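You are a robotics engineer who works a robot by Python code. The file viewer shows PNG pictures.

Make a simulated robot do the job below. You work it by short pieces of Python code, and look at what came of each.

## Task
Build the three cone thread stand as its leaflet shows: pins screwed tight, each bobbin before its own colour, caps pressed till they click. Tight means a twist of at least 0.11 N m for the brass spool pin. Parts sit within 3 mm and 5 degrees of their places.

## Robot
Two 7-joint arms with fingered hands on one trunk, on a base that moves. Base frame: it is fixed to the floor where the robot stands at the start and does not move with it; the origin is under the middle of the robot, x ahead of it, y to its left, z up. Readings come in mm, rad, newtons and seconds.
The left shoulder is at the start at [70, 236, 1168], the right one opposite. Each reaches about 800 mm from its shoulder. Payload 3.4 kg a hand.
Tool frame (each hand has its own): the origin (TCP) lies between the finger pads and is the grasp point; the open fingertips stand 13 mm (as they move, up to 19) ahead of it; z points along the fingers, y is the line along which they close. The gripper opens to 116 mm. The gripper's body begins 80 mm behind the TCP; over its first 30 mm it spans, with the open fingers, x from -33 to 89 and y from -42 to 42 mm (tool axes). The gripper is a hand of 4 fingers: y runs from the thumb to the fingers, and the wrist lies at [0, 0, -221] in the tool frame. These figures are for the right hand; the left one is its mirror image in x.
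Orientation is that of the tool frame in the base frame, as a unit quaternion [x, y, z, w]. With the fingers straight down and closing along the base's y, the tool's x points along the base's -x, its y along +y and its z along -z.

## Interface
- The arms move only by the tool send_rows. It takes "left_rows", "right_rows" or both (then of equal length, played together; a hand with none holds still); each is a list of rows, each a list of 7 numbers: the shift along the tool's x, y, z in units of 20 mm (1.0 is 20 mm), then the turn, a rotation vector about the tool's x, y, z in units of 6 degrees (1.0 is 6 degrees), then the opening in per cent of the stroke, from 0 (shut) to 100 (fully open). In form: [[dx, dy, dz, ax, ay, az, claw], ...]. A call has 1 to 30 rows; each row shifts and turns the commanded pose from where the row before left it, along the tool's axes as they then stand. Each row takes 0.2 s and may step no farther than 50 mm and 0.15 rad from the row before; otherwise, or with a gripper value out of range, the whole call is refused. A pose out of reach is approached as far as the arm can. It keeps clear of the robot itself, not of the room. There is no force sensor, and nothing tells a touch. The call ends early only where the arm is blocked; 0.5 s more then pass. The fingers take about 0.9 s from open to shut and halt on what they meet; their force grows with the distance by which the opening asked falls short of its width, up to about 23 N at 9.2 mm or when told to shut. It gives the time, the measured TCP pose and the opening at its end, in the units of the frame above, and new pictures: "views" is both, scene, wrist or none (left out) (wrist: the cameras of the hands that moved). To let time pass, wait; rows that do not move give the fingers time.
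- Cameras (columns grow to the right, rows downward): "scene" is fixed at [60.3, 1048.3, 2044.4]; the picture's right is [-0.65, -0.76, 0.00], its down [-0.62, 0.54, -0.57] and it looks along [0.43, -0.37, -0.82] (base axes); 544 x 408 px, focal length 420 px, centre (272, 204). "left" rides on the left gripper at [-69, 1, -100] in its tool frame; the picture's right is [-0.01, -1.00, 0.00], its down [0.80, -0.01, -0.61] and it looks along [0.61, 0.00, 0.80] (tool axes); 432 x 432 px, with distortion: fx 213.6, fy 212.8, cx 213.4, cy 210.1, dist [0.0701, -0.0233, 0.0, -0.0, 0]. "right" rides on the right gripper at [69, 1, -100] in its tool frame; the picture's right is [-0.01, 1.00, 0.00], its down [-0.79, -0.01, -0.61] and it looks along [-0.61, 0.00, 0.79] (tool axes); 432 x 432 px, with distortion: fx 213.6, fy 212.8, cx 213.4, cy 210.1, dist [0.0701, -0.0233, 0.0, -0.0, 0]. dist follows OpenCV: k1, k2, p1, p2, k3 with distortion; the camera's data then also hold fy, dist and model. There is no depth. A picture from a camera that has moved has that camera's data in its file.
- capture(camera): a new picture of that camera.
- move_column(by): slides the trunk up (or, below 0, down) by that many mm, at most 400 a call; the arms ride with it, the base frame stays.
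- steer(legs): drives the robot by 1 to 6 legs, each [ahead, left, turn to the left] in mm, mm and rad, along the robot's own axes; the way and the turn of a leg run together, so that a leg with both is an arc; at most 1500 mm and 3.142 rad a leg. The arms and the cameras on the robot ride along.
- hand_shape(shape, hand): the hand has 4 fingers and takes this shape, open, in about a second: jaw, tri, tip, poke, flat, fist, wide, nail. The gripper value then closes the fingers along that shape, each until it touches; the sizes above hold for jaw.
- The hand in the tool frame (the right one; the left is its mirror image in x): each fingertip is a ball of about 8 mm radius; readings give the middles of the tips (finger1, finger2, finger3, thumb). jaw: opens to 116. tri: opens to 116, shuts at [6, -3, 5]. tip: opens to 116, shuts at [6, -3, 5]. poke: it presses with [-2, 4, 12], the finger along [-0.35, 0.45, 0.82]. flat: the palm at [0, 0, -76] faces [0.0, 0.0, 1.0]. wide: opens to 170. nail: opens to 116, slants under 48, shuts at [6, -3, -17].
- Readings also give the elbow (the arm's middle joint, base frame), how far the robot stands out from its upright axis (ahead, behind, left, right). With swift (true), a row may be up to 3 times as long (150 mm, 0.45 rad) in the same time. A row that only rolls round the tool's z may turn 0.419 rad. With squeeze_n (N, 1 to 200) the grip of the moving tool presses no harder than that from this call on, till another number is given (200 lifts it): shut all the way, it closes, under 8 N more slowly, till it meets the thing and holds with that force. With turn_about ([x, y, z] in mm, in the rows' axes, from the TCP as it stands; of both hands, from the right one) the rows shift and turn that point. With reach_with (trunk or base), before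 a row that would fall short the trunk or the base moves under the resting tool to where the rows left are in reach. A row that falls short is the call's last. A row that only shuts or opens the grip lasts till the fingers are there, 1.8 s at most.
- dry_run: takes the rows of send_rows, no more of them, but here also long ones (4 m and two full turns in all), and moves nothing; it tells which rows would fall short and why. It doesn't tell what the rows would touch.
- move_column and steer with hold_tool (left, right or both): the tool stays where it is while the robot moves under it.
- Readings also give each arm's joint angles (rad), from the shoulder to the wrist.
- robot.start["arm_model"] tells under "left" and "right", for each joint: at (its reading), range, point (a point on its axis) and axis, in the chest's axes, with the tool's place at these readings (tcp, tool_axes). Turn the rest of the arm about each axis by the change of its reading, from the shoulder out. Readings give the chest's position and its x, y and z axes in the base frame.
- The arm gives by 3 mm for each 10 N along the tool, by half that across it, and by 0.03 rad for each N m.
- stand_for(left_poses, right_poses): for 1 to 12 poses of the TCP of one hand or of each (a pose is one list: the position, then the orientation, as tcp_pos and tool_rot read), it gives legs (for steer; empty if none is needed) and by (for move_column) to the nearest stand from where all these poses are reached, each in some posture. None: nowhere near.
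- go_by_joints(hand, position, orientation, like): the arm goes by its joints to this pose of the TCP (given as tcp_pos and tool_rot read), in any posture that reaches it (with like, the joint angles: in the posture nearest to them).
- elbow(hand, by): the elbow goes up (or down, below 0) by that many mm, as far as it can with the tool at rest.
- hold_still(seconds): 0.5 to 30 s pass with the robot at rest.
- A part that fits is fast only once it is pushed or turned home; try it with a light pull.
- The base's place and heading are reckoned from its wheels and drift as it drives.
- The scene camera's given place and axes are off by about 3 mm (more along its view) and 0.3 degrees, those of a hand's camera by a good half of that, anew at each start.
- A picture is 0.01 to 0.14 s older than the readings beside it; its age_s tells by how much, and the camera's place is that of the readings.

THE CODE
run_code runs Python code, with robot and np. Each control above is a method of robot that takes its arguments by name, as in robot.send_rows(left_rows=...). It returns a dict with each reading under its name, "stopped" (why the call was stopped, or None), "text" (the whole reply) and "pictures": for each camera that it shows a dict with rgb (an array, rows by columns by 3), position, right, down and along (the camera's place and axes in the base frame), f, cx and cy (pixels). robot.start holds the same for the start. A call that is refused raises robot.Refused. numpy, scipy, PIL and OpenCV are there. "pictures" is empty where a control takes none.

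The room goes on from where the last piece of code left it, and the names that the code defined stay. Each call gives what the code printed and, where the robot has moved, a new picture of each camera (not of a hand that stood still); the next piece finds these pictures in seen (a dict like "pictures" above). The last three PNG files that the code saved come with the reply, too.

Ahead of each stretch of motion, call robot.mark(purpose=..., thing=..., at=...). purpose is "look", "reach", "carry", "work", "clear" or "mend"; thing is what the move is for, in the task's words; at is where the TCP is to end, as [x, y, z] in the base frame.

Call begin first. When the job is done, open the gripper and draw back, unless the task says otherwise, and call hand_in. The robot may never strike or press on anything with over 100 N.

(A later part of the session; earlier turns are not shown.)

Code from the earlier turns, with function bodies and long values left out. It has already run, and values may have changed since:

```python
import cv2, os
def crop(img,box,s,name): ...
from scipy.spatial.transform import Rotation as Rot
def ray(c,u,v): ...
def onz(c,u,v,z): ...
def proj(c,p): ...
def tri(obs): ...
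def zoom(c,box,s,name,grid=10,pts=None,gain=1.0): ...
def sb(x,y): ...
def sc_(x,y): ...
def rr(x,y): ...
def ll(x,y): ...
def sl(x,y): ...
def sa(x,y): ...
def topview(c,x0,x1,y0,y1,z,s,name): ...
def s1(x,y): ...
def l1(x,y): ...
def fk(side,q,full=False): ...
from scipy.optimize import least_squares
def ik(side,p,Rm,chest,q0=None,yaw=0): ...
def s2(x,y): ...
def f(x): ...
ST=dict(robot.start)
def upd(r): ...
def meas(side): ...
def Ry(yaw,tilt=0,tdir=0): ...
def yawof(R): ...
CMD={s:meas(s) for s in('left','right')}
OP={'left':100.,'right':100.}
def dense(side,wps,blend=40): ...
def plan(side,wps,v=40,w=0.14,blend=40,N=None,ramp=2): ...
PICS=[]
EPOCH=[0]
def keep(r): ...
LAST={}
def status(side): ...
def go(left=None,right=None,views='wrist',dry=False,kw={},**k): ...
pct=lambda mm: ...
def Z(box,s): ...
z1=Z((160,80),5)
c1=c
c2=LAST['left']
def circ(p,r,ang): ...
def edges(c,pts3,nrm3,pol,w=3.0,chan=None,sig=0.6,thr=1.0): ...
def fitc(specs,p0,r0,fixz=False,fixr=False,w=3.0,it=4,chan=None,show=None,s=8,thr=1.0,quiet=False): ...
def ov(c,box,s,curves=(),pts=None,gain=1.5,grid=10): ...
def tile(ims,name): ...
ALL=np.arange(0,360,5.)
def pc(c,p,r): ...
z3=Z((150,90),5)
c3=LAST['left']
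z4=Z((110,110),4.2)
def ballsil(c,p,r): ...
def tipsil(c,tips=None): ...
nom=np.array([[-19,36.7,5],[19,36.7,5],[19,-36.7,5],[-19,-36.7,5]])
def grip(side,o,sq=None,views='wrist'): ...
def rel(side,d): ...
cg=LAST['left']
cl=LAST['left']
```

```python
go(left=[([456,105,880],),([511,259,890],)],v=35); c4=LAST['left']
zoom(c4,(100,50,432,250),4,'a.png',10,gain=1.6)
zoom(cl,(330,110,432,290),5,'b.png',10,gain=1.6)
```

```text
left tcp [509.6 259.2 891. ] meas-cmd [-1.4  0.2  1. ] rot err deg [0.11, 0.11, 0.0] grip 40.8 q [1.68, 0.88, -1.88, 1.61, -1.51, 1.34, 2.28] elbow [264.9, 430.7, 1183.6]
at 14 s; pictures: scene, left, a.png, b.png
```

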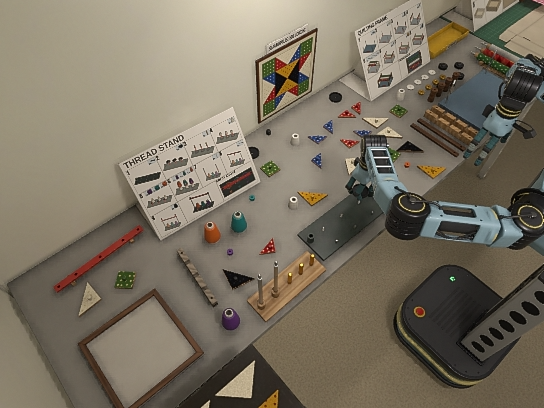

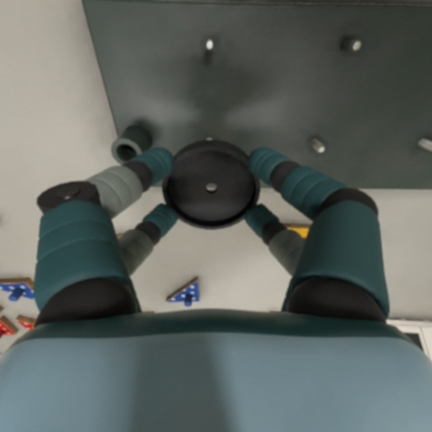

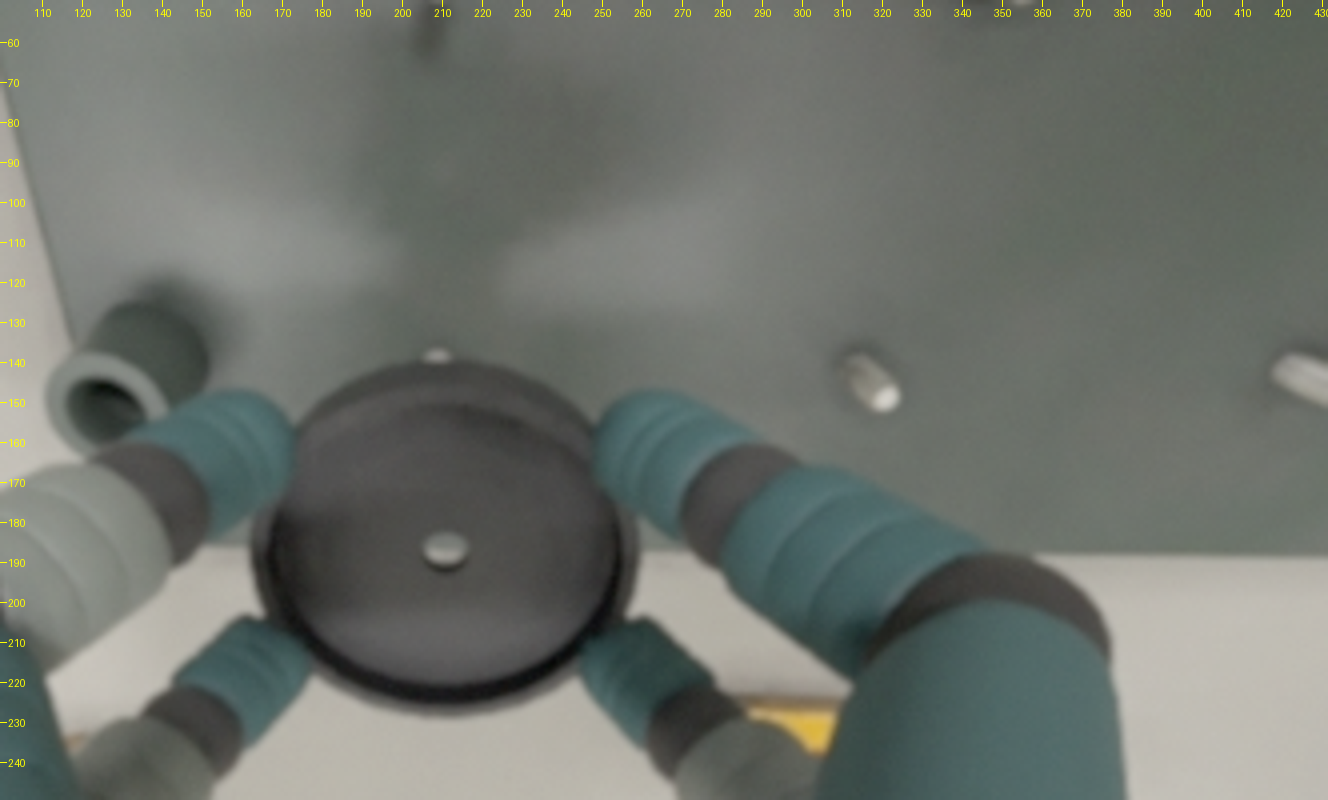

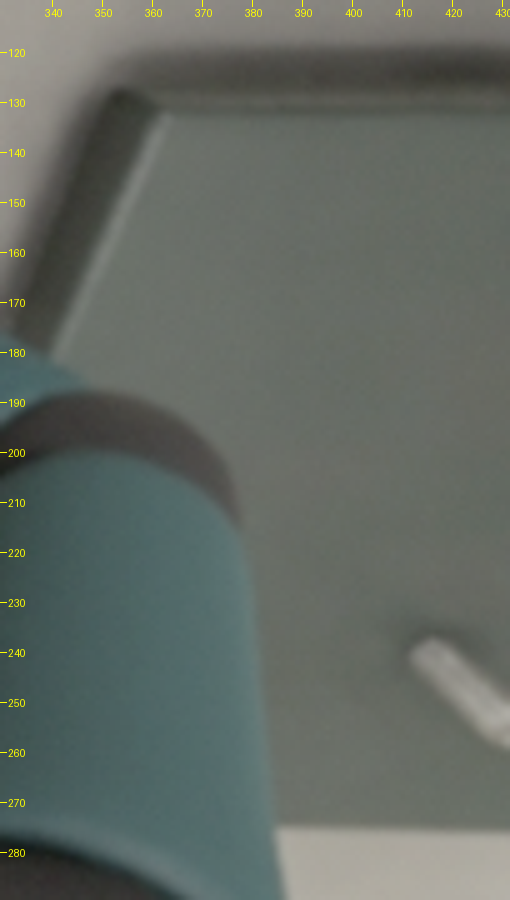

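```python
tile([ov(c4,(195,30,225,60),13,grid=5),ov(c4,(335,30,365,60),13,grid=5),ov(c4,(304,130,334,160),13,grid=5),ov(c4,(195,125,225,155),13,grid=5)],'a.png')
tile([ov(c2,(395,222,425,252),13,grid=5),ov(c1,(362,110,392,140),13,grid=5),ov(cg,(196,172,226,202),13,grid=5),ov(c4,(196,172,226,202),13,grid=5)],'b.png')
z5=Z((100,50),4)
print('socket',tri([(c1,*z1(688,575)),(c4,*z5(105,408))]))
print('stud3 base',tri([(c2,*z3(1272,704)),(c4,*z5(437,362))]))
```

```text
socket (array([504.3, 195.4, 839.5]), [0.2, 0.2])
stud3 base (array([504.3, 255.8, 812.1]), [0.3, 0.3])
at 14 s; pictures: a.png, b.png
```

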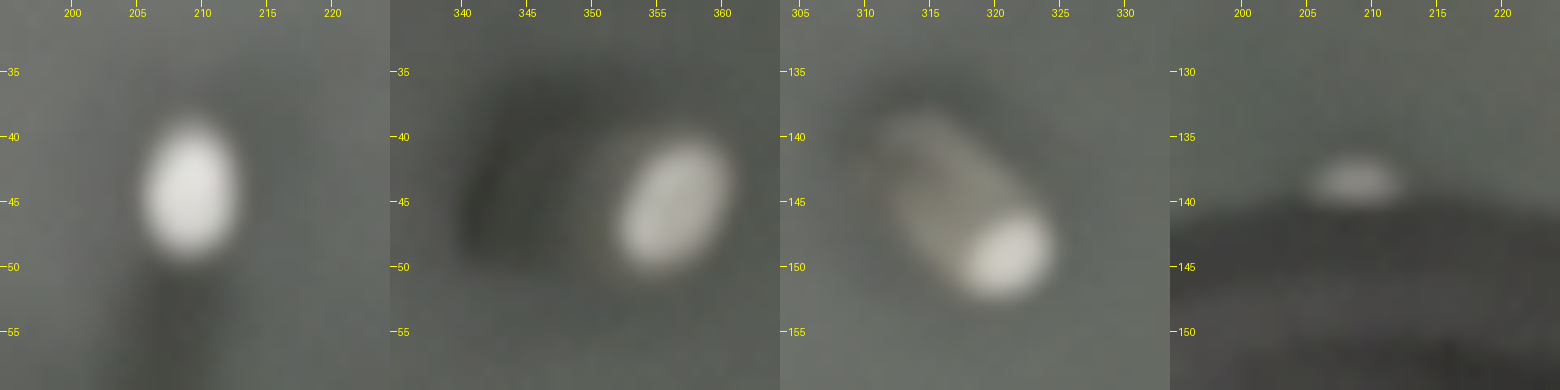

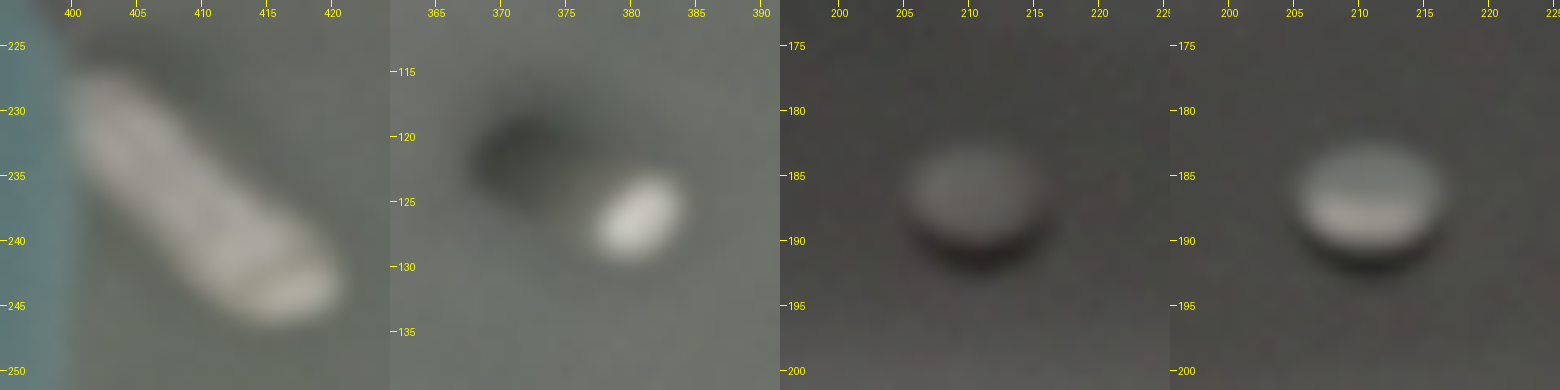

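```python
np.set_printoptions(precision=2)
print('peg3',tri([(c1,380.6,126.3),(c4,209.1,44.2)]))
for z in (822,824,826): print(z,'peg3',onz(c4,209.1,44.2,z),'peg2',onz(c4,356.4,45.3,z),'stud2',onz(c4,321.0,149.2,z),'stud3',onz(c2,417.3,243.4,z))
for z in (809,811): print(z,'stud3 foot near edge',onz(c4,208.8,136.8,z),'stud2 foot',onz(c4,314,141.5,z),'stud3 foot',onz(c2,403.5,231,z))
for z in (799,801): print(z,'hole top centre',onz(cg,211.0,187.6,z+2)-cg['tcp'], onz(cg,205.3,187.6,z+2)-onz(cg,216.7,187.6,z+2))
```

```text
peg3 (array([441.74, 256.82, 825.08]), [0.3, 0.3])
822 peg3 [442.06 256.66 822.  ] peg2 [442.87 346.96 822.  ] stud2 [508.11 347.03 822.  ] stud3 [509.6  261.86 822.  ]
824 peg3 [442.05 256.69 824.  ] peg2 [442.85 345.93 824.  ] stud2 [507.33 346.   824.  ] stud3 [507.54 259.22 824.  ]
826 peg3 [442.04 256.72 826.  ] peg2 [442.83 344.9  826.  ] stud2 [506.54 344.97 826.  ] stud3 [505.49 256.58 826.  ]
809 stud3 foot near edge [502.46 255.93 809.  ] stud2 foot [506.43 345.68 809.  ] stud3 foot [508.29 259.6  809.  ]
811 stud3 foot near edge [501.8  255.97 811.  ] stud2 foot [505.72 344.74 811.  ] stud3 foot [506.45 257.24 811.  ]
799 hole top centre [ -1.79  -1.5  -11.6 ] [ 0.04 -6.93  0.  ]
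801 hole top centre [-3.01 -1.49 -9.6 ] [ 0.04 -6.8   0.  ]
at 14 s; pictures: none, as the robot has not moved
```

```python
go(left=[(rel('left',[-1.4,-1.4,-25]),),(rel('left',[-1.4,-1.4,-50.5]),)],v=20); c5=LAST['left']
st3=np.array([505.8,256.3,825.5])
tile([ov(c5,(196,172,226,202),20,[pc(c5,st3,2.2),pc(c5,st3-[0,0,1],3)],grid=5,gain=2),ov(c5,(330,150,432,230),7)],'a.png')
```

```text
left tcp [507.6 258.6 843.9] meas-cmd [-2.   1.   4.4] rot err deg [-0.0, -0.11, 0.0] grip 40.8 q [1.64, 0.85, -1.96, 1.58, -1.53, 1.23, 2.29] elbow [272.2, 425.4, 1165.4]
at 16 s; pictures: scene, left, a.png
```

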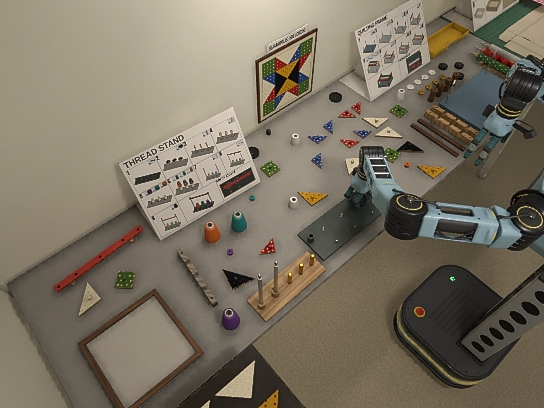

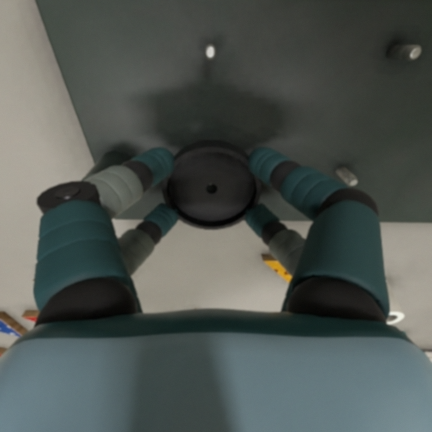

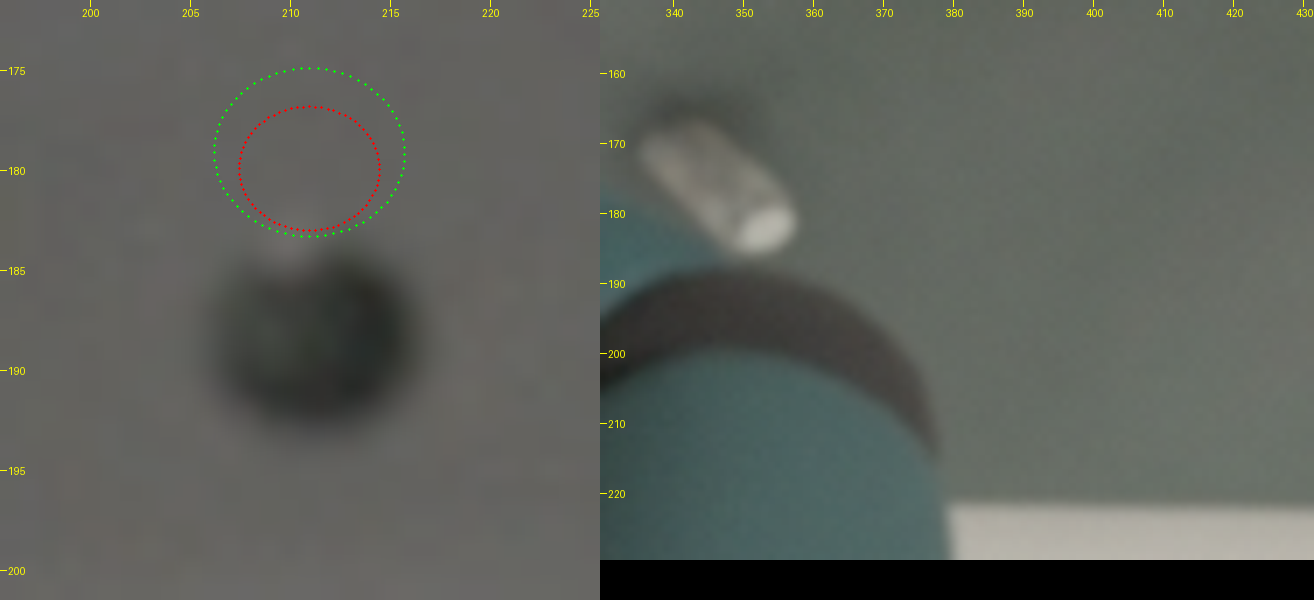

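```python
print(c5['position'],seen['left']['position'],ST['text'])
def snap(side,n=1):
    cs=[robot.capture(camera=side)['pictures'][side] for i in range(n)]
    c=dict(cs[-1]);c['rgb']=np.mean([x['rgb'] for x in cs],0).round().astype(np.uint8);c['cam']=side;c['epoch']=EPOCH[0]
    if side!='scene':
        o=LAST[side];Co=np.stack([o['right'],o['down'],o['along']],1);Cn=np.stack([c['right'],c['down'],c['along']],1)
        c['R']=Cn@np.linalg.inv(Co)@o['R'];c['tcp']=c['position']-c['R']@(o['R'].T@(o['position']-o['tcp']));c['tips']=o['tips']
    c['id']=len(PICS);PICS.append(c);LAST[side]=c;return c
c6=snap('left',4);print(c6['position'],c6['tcp'])
tile([ov(c6,(196,172,226,202),20,[pc(c6,st3,2.2),pc(c6,st3-[0,0,1],3)],grid=5,gain=2),ov(c6,(30,120,280,250),4)],'a.png')
print(tri([(c4,321.0,149.2),(c5,353.6,182.3)]))
zoom(snap('scene',4),(320,130,420,230),9,'b.png',gain=1.4)
```

```text
[439.5 257.  943.4] [439.5 257.  943.4] t: 16.0
left_tcp_pos: [507.6, 258.6, 843.9]
left_tool_rot: [1.0, 0.0, 0.001, 0.0]
left_grip_width: 40.8
left_shape: jaw
left_fingertips: [[-18.9, 27.4, 4.3], [19.0, 30.1, 5.1], [18.7, -27.7, 5.3], [-19.0, -27.1, 4.2]]
left_joint angles: [1.639, 0.848, -1.965, 1.581, -1.531, 1.227, 2.29]
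left_elbow: [272.2, 425.4, 1165.4]
right_tcp_pos: [281.2, 37.4, 1137.1]
right_tool_rot: [0.0, 1.0, -0.001, -0.001]
right_grip_width: 116.0
right_shape: jaw
right_fingertips: [[19.9, 65.2, 4.7], [-18.6, 66.2, 4.8], [-19.3, -65.4, 5.8], [18.6, -67.0, 4.7]]
right_joint angles: [1.728, 0.066, -1.061, 1.845, 1.888, -2.016, 0.319]
right_elbow: [338.3, -227.9, 1221.1]
left joints allow a turn about the tool's z of: [5.236, -0.698]
trunk travel left (down, up): [-675.0, 265.0]
robot x, y, heading: [-1.7, -0.6, 0.004]
stands out: [558.0, 263.0, 498.0, 302.0]
chest position: [2.3, 0.7, 1164.1]
chest axes: [[1.0, 0.0, -0.0018], [0.0, 1.0, -0.0007], [0.0018, 0.0007, 1.0]]
[439.5 257.  943.4] [507.6 258.6 843.9]
(array([507.42, 345.44, 824.56]), [0.4, 0.4])
at 16 s; pictures: a.png, b.png
```

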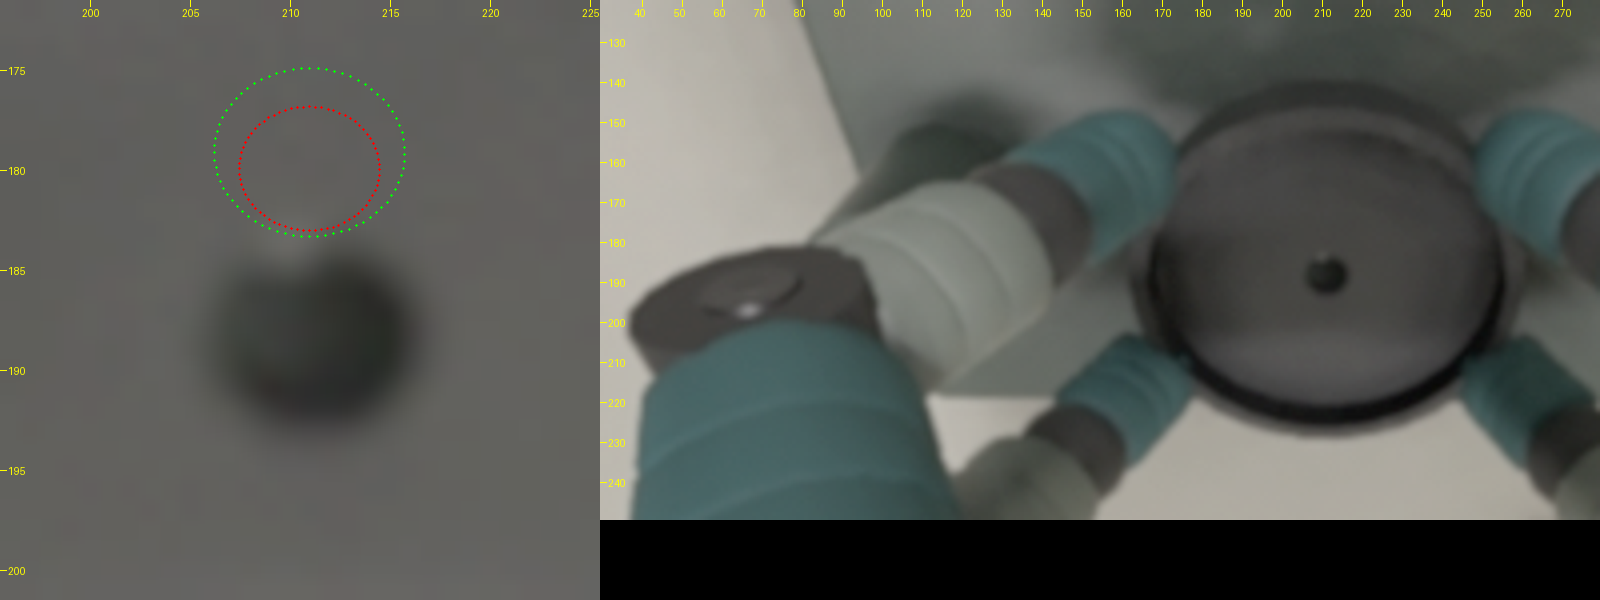

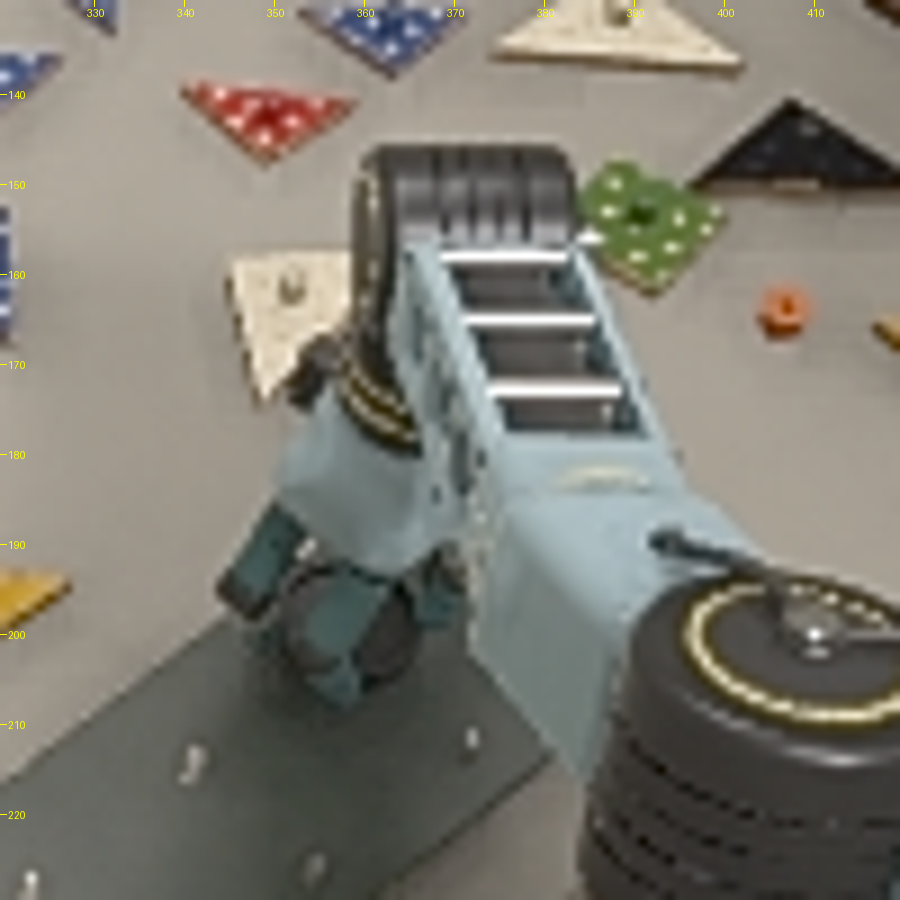

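```python
def flow(a,b,box):
    A=cv2.cvtColor(a['rgb'],cv2.COLOR_RGB2GRAY).astype(np.float32);B=cv2.cvtColor(b['rgb'],cv2.COLOR_RGB2GRAY).astype(np.float32)
    hp=lambda I:cv2.GaussianBlur(I,(0,0),.8)-cv2.GaussianBlur(I,(0,0),3)
    A,B=hp(A),hp(B);T=A[box[1]:box[3],box[0]:box[2]]
    W=np.float32([[1,0,box[0]],[0,1,box[1]]])
    cc,W=cv2.findTransformECC(T,B,W,cv2.MOTION_TRANSLATION,(3,100,1e-5),None,1)
    return W[:,2]-box[:2],round(cc,2)
for n,b in dict(rimfar=(185,210,240,225),rimL=(165,175,180,200),rimR=(245,175,258,200),f1=(125,160,160,190),knuckle=(45,185,100,205),f2=(135,210,165,235),th=(265,160,300,190),f3=(255,212,285,240)).items():
    print(n,flow(c4,c6,b),flow(cl,c4,b))
print('peg3',tri([(c4,209.1,44.2),(c6,210.3,51.3)]))
tile([ov(c6,(195,36,225,66),13,grid=5),ov(c6,(398,36,428,66),13,grid=5),ov(c4,(150,130,270,240),4.5),],'a.png')
tile([ov(c4,(160,130,262,235),7,gain=2),ov(c6,(160,130,262,235),7,gain=2)],'b.png')
```

```text
rimfar (array([0.25, 0.25]), 1.0) (array([0.13, 0.16]), 0.99)
rimL (array([ 0.89, -0.08]), 0.73) (array([0.61, 1.3 ]), 0.9)
rimR (array([-1.17, -1.95]), 0.76) (array([ 0.2 , -0.67]), 0.97)
f1 (array([-0.3 , -0.35]), 0.7) (array([-0.12,  0.59]), 0.86)
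knuckle (array([-0.02,  0.01]), 1.0) (array([-0.17,  0.04]), 0.98)
f2 (array([ 0.86, -0.18]), 0.86) (array([-0.09,  0.1 ]), 0.97)
th (array([ 0.66, -0.39]), 0.75) (array([-0.27,  0.21]), 0.91)
f3 (array([0.04, 0.32]), 0.85) (array([-0.17, -0.19]), 0.97)
peg3 (array([442.11, 256.45, 838.01]), [0.5, 0.5])
at 16 s; pictures: a.png, b.png
```

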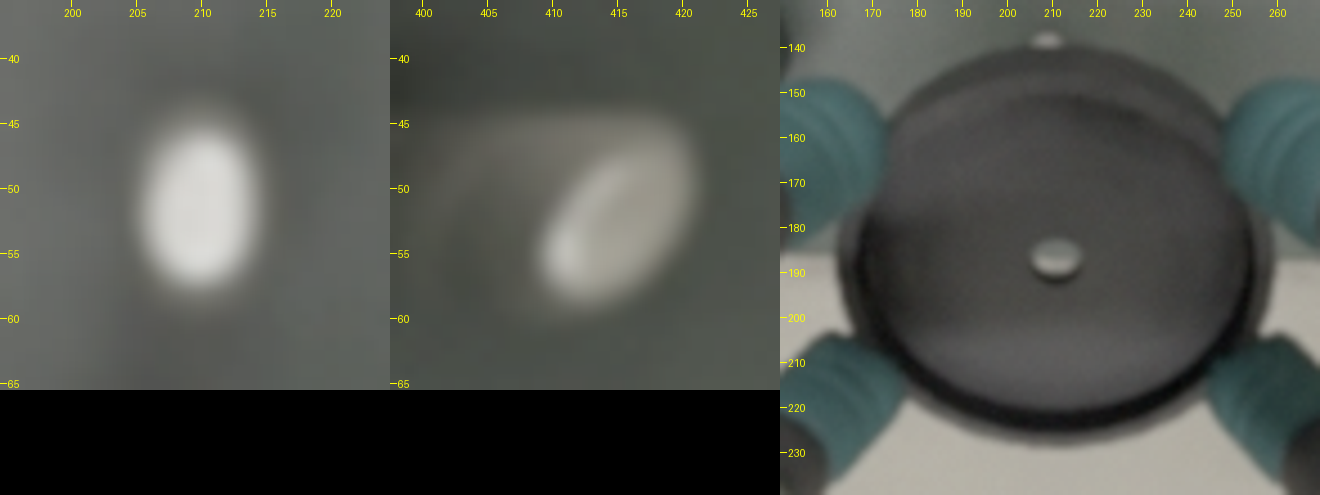

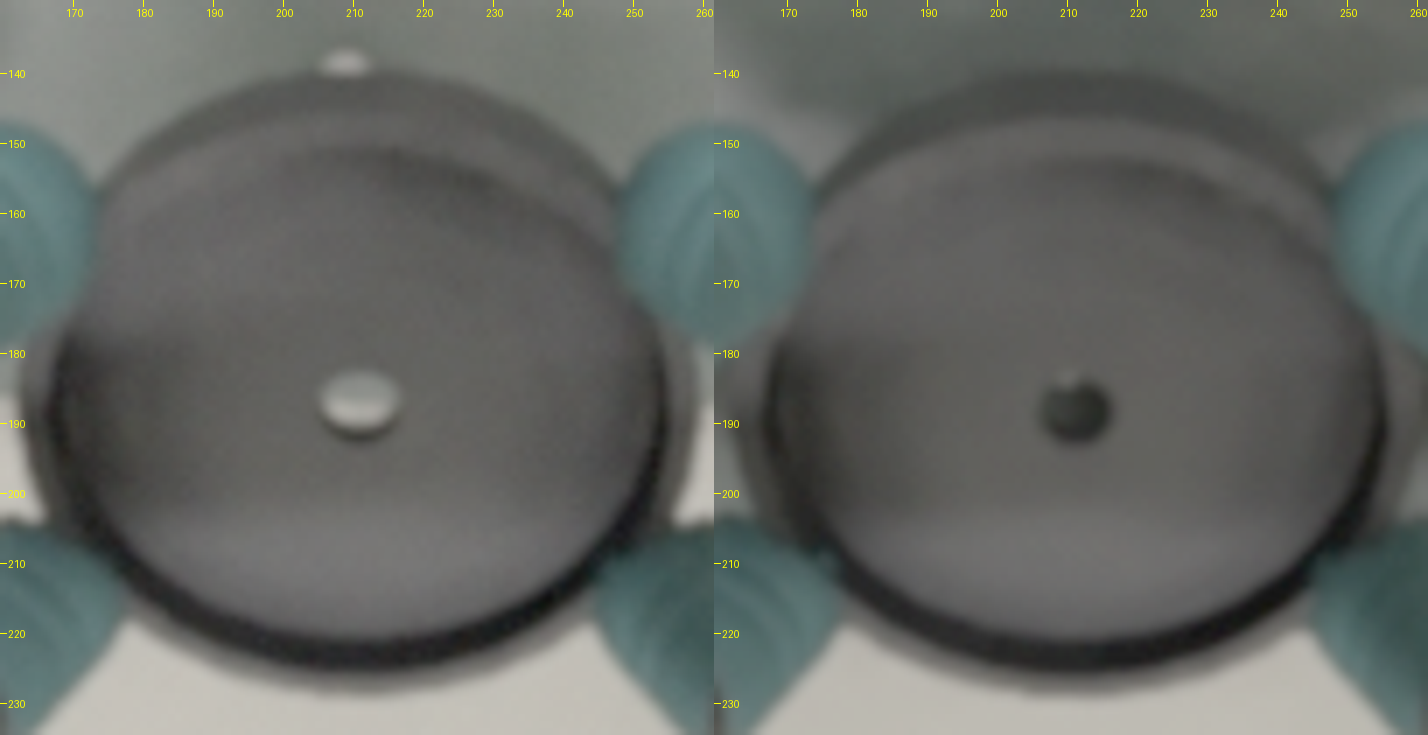

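```python
def relocate(c,obs,rot=0.1,sp=1.0,px=0.3):
    "refine the camera pose from known points; obs: (xyz,u,v)"
    def mk(x):
        d=dict(c);Q=Rot.from_rotvec(np.radians(x[3:])).as_matrix();d['position']=c['position']+x[:3]
        for k in('right','down','along'): d[k]=Q@c[k]
        if 'tcp' in c: d['tcp']=d['position']+Q@(c['tcp']-c['position']);d['R']=Q@c['R']
        return d
    f=lambda x:np.r_[np.concatenate([(proj(mk(x),p)-[u,v])/px for p,u,v in obs]),x[:3]/sp,x[3:]/rot]
    r=least_squares(f,np.zeros(6));print('shift',r.x[:3],'rot',r.x[3:],'res px',r.fun[:-6]*px);return mk(r.x)
pg3=onz(c4,209.1,44.2,825);pg2=onz(c4,356.4,45.3,825);sd2=onz(c4,321.0,149.2,825)
print(pg3,pg2,sd2)
c6r=relocate(c6,[(pg3,210.0,51.5),(pg2,415.3,52.2),(sd2,353.6,182.3)],sp=5)
print(c6r['tcp'], proj(c6r,st3))
```

```text
[442.05 256.71 825.  ] [442.84 345.41 825.  ] [506.93 345.48 825.  ]
shift [-0.49  0.97  0.  ] rot [ 0.    0.04 -0.09] res px [ 0.   -0.07  0.19  0.17 -0.27 -0.13]
[507.04 259.47 843.85] [209.59 180.8 ]
at 16 s; pictures: none, as the robot has not moved
```

```python
go(left=[(rel('left',[1.0,-1.6,-4.5]),)],v=10); c7=snap('left',3)
tile([ov(c7,(196,172,226,202),13,grid=5,gain=2),ov(c7,(195,36,225,66),13,grid=5),ov(c7,(402,36,432,66),13,grid=5),ov(c7,(340,170,370,200),13,grid=5)],'a.png')
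```

```text
left tcp [509.3 256.9 842.3] meas-cmd [-1.3  0.9  7.3] rot err deg [0.23, -0.23, 0.0] grip 42.1 q [1.63, 0.84, -1.96, 1.57, -1.53, 1.23, 2.29] elbow [272.2, 425.2, 1167.2]
at 17 s; pictures: scene, a.png
```

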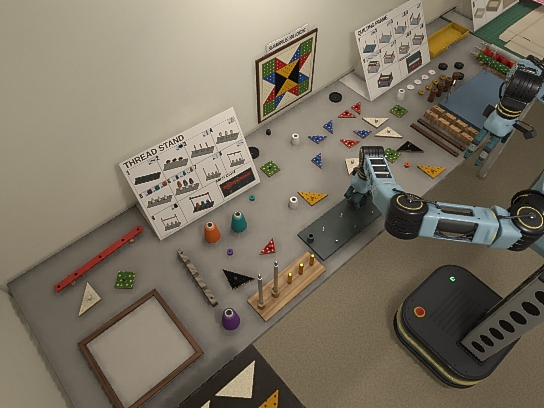

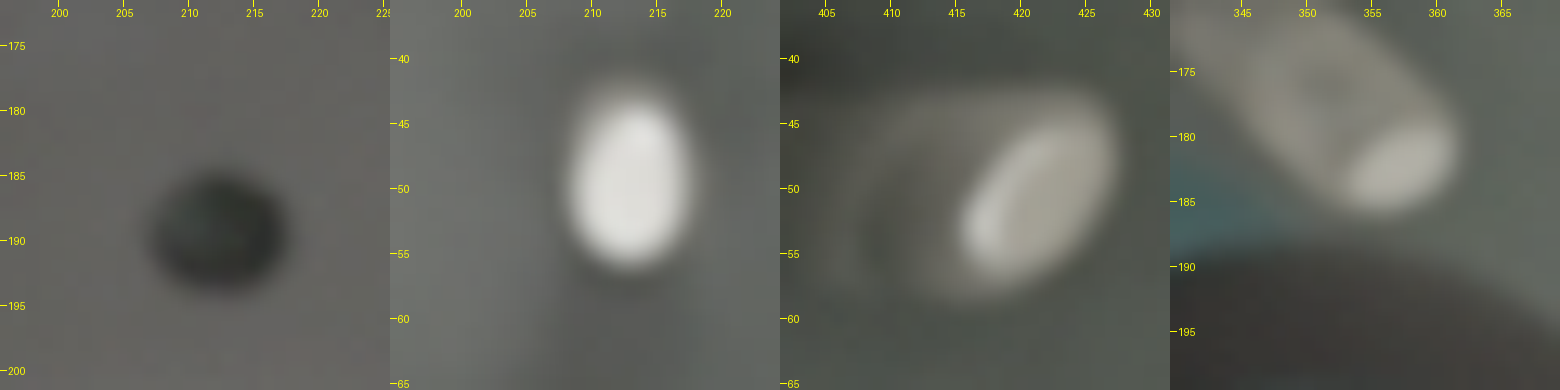

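```python
print(ST['left_fingertips'])
sock=np.array([504.3,195.4,839.5])
tile([ov(c6,(20,120,280,290),3,[pc(c6,sock,10),pc(c6,sock-[0,0,29],10),pc(c6,st3,3)]),ov(c7,(20,120,280,290),3,[pc(c7,sock,10),pc(c7,sock-[0,0,29],10),pc(c7,st3,3)])],'a.png')
for n,b in dict(rimfar=(185,210,240,225),rimnear=(185,135,240,155),f1=(125,160,160,190),knuckle=(45,185,100,205),f2=(135,210,165,235),th=(265,160,300,190),f3=(255,212,285,240),knuckleR=(310,185,380,215)).items():
    print(n,flow(c6,c7,b))
c7r=relocate(c7,[(pg3,212.9,50.0),(pg2,421.6,50.3),(sd2,357.4,182.4)],sp=5,rot=.2);print(c7r['tcp'],proj(c7r,st3))
zoom(snap('scene',4),(330,170,400,225),14,'b.png',gain=1.6)
```

```text
[[-19.1, 27.3, 4.1], [18.8, 29.3, 4.9], [19.0, -28.5, 4.0], [-19.1, -27.5, 3.8]]
rimfar (array([1.19, 1.08]), 1.0)
rimnear (array([1.21, 1.12]), 0.95)
f1 (array([0.65, 0.37]), 0.98)
knuckle (array([-0.15,  0.07]), 1.0)
f2 (array([0.58, 0.36]), 0.99)
th (array([1.5, 0.8]), 0.98)
f3 (array([1.29, 0.61]), 0.99)
knuckleR (array([1.89, 0.29]), 0.95)
shift [-1.17  0.03  1.03] rot [ 0.    0.13 -0.14] res px [-0.05 -0.02  0.14  0.14 -0.13 -0.17]
[507.9  256.77 843.17] [211.76 181.19]
at 17 s; pictures: a.png, b.png
```

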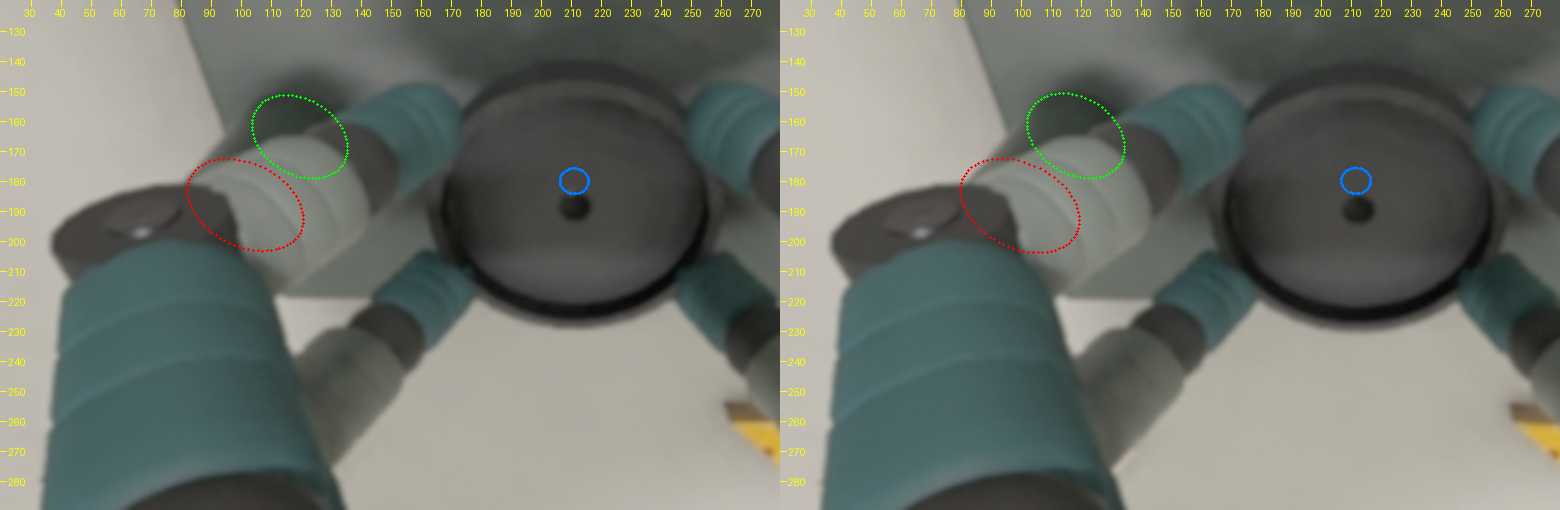

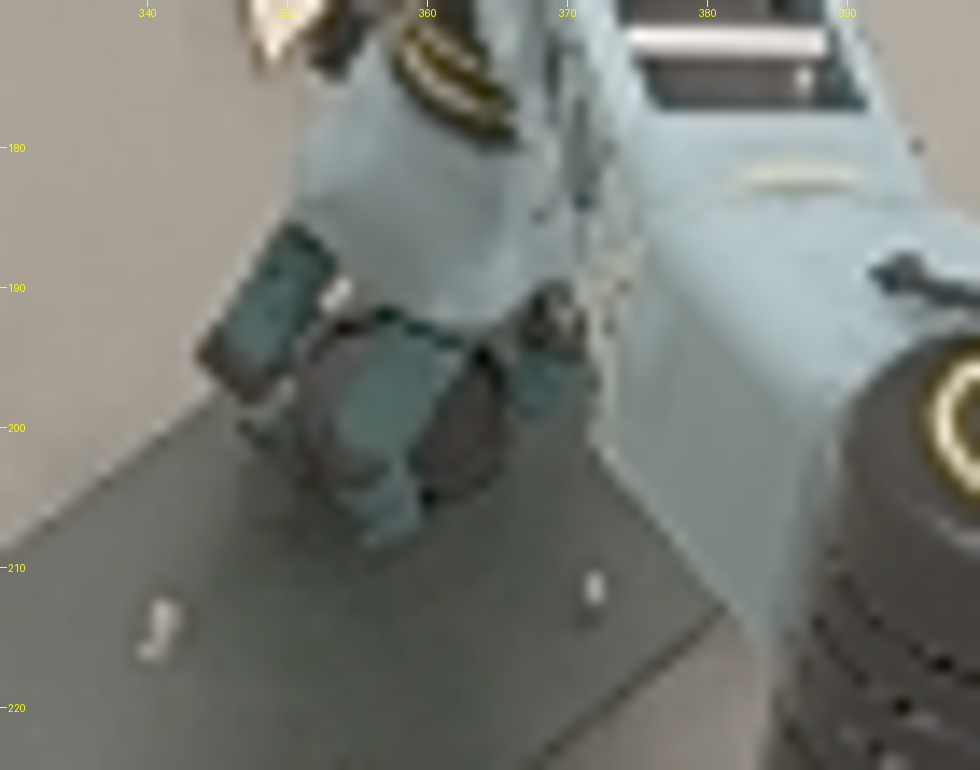

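```python
for z in (827,828,829):
    print(z,'c6 hole',onz(c6r,211.1,187.9,z),'c7 hole',onz(c7r,212.3,189.1,z),'stud',st3)
print(CMD['left'][0])
for z in (795,796,797): print(z,onz(cg,211.0,187.6,z+2)-cg['tcp'])
x=fitc([(c1,np.arange(140,220,3.),1),(c2,np.arange(140,220,3.),1),(c3,np.arange(140,220,3.),1)],[452,98,797],29,fixr=True,w=2)
```

```text
827 c6 hole [510.09 257.26 827.  ] c7 hole [510.62 256.64 827.  ] stud [505.8 256.3 825.5]
828 c6 hole [509.48 257.26 828.  ] c7 hole [510.   256.64 828.  ] stud [505.8 256.3 825.5]
829 c6 hole [508.87 257.27 829.  ] c7 hole [509.38 256.64 829.  ] stud [505.8 256.3 825.5]
[510.6 256.  835. ]
795 [  0.64  -1.53 -15.6 ]
796 [  0.03  -1.52 -14.6 ]
797 [ -0.58  -1.51 -13.6 ]
circle [452.62, 98.35, 794.0, 29.0] rms px 0.27 n 56
at 17 s; pictures: none, as the robot has not moved
```

```python
robot.mark(purpose='mend',thing='felt disc (near one)',at=[503.5,256.5,844])
go(left=[(rel('left',[0,0,8.5]),),(rel('left',[-4.2,0,8.5]),)],v=8,blend=1); c8=snap('left',3)
tile([ov(c8,(196,172,226,202),13,grid=5,gain=2),ov(c8,(195,40,225,70),13,grid=5),ov(c8,(402,40,432,70),13,grid=5),ov(c8,(340,170,370,200),13,grid=5)],'a.png')
```

```text
left tcp [505.6 257.  845.9] meas-cmd [-0.8  1.   2.4] rot err deg [0.0, 0.0, 0.0] grip 41.7 q [1.64, 0.86, -1.96, 1.61, -1.54, 1.24, 2.3] elbow [270.7, 424.6, 1167.4]
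at 19 s; pictures: scene, left, a.png
```

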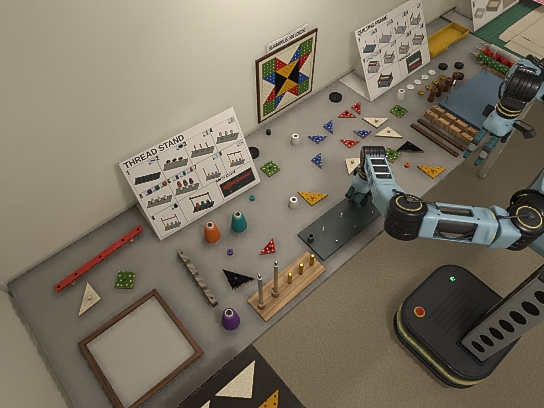

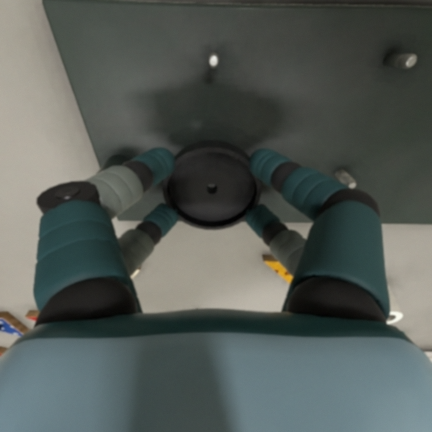

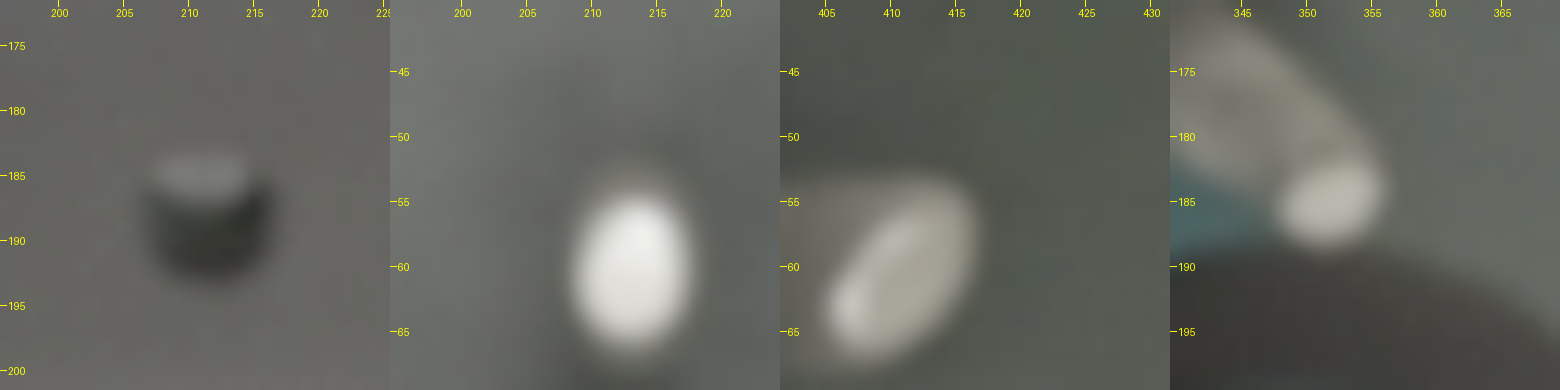

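```python
c8r=relocate(c8,[(pg3,213.0,60.6),(pg2,410.7,60.3),(sd2,351.8,185.3)],sp=2,rot=.15);print(c8r['tcp'],proj(c8r,st3))
zz=c8r['tcp'][2]-843.6+827.5
print('hole',onz(c8r,211.6,188.3,zz),'stud',onz(c8r,211.0,184.3,825.5))
robot.mark(purpose='carry',thing='felt disc (near one)',at=[505.5,257,829])
go(left=[(rel('left',[-0.3,-0.3,-1]),),(rel('left',[-0.3,-0.3,-15.5]),)],v=6,blend=1); c9=LAST['left']
print(ST['left_fingertips'])
tile([ov(c9,(196,172,226,202),13,grid=5,gain=2),ov(c9,(20,120,280,290),3)],'a.png')
```

```text
shift [0.44 0.56 1.16] rot [ 0.02  0.09 -0.15] res px [-0.2  -0.13  0.21  0.46 -0.   -0.44]
[505.88 257.42 846.95] [211.69 183.83]
hole [505.9  256.25 830.85] stud [506.16 255.85 825.5 ]
left tcp [505.1 256.4 830.1] meas-cmd [-1.   0.7  2.1] rot err deg [0.0, 0.0, 0.0] grip 41.8 q [1.61, 0.84, -1.97, 1.58, -1.55, 1.2, 2.3] elbow [271.4, 421.6, 1160.4]
[[-19.3, 27.8, 3.5], [19.6, 30.0, 4.8], [19.0, -28.5, 4.0], [-19.2, -26.9, 3.9]]
at 20 s; pictures: scene, left, a.png
```

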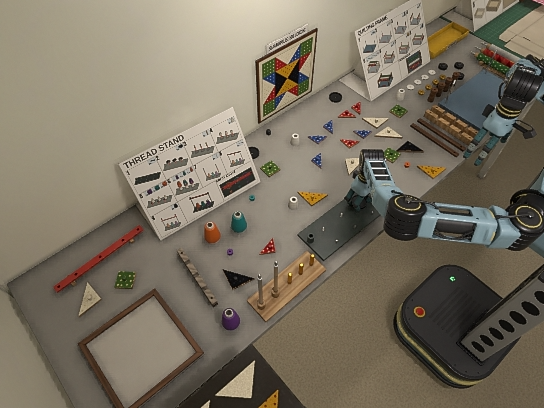

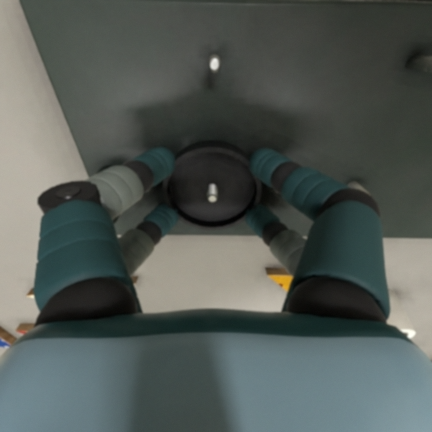

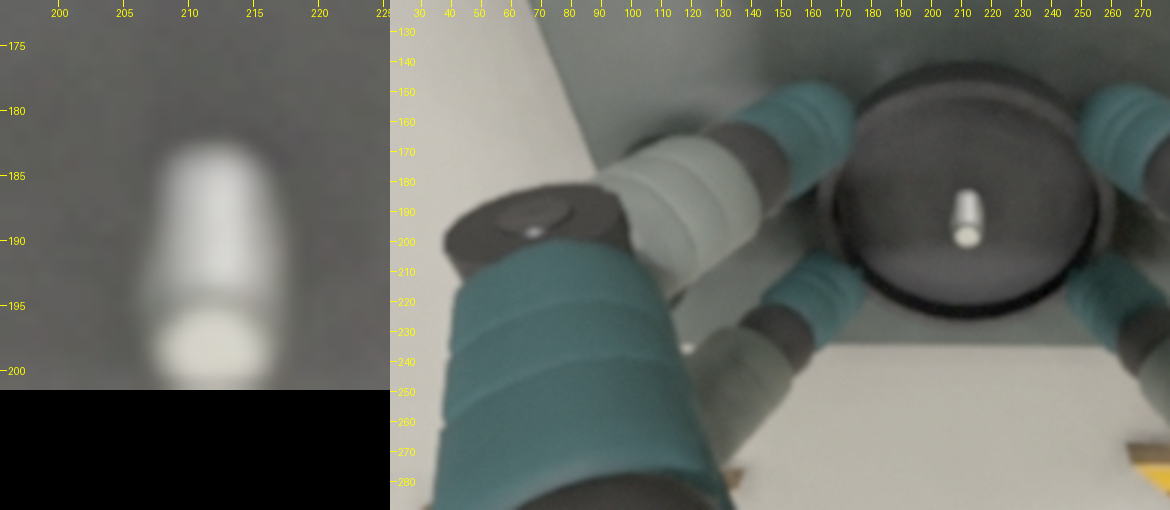

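```python
go(left=[(rel('left',[0,0,-4.5]),)],v=5); c10=LAST['left']
print(ST['left_fingertips'])
print(flow(c9,c10,(185,210,240,225)),flow(c9,c10,(204,190,220,206)))
tile([ov(c9,(160,130,262,235),6,gain=2),ov(c10,(160,130,262,235),6,gain=2)],'a.png')
```

```text
left tcp [505.5 255.8 825.9] meas-cmd [-0.6  0.1  2.4] rot err deg [0.11, -0.23, 0.0] grip 41.7 q [1.61, 0.84, -1.97, 1.58, -1.55, 1.2, 2.3] elbow [273.3, 423.4, 1160.4]
[[-19.3, 27.8, 3.5], [19.3, 28.0, 3.8], [19.0, -28.5, 4.0], [-19.2, -26.9, 3.9]]
(array([-0.06,  0.08]), 1.0) (array([0.57, 2.12]), 0.99)
at 21 s; pictures: scene, a.png
```

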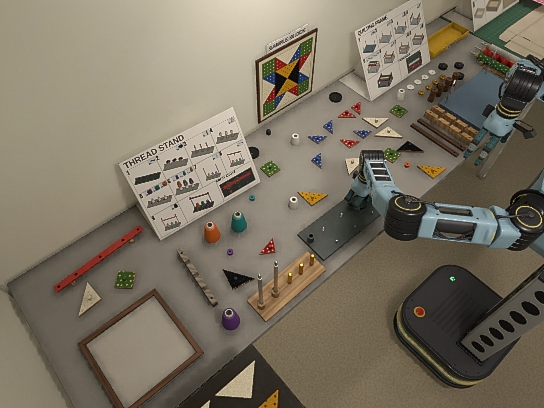

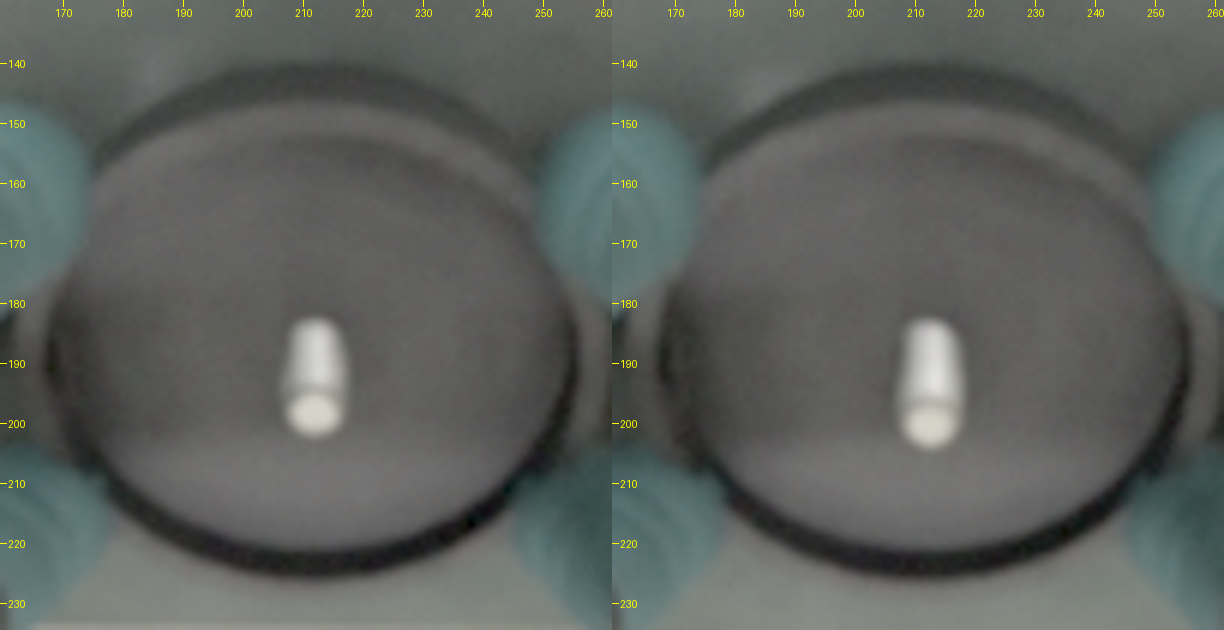

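```python
robot.mark(purpose='clear',thing='felt disc (near one)',at=[505,257,905])
grip('left',pct(52)); c11=LAST['left']
go(left=[(rel('left',[0,0,85]),None,pct(66))],v=25); c12=snap('left',2)
tile([ov(c11,(160,130,262,235),6,gain=2),ov(c12,(160,80,262,185),6,gain=2)],'a.png')
```

```text
left tcp [505.3 256.2 825.6] meas-cmd [-0.8  0.5  2.1] rot err deg [0.11, -0.0, 0.0] grip 50.5 q [1.61, 0.84, -1.97, 1.58, -1.55, 1.2, 2.3] elbow [271.5, 421.9, 1157.1]
left tcp [504.9 256.7 911. ] meas-cmd [-1.2  1.   2.5] rot err deg [0.11, -0.0, 0.0] grip 65.3 q [1.74, 0.9, -1.89, 1.66, -1.48, 1.38, 2.31] elbow [260.0, 432.1, 1188.5]
at 24 s; pictures: scene, left, a.png
```

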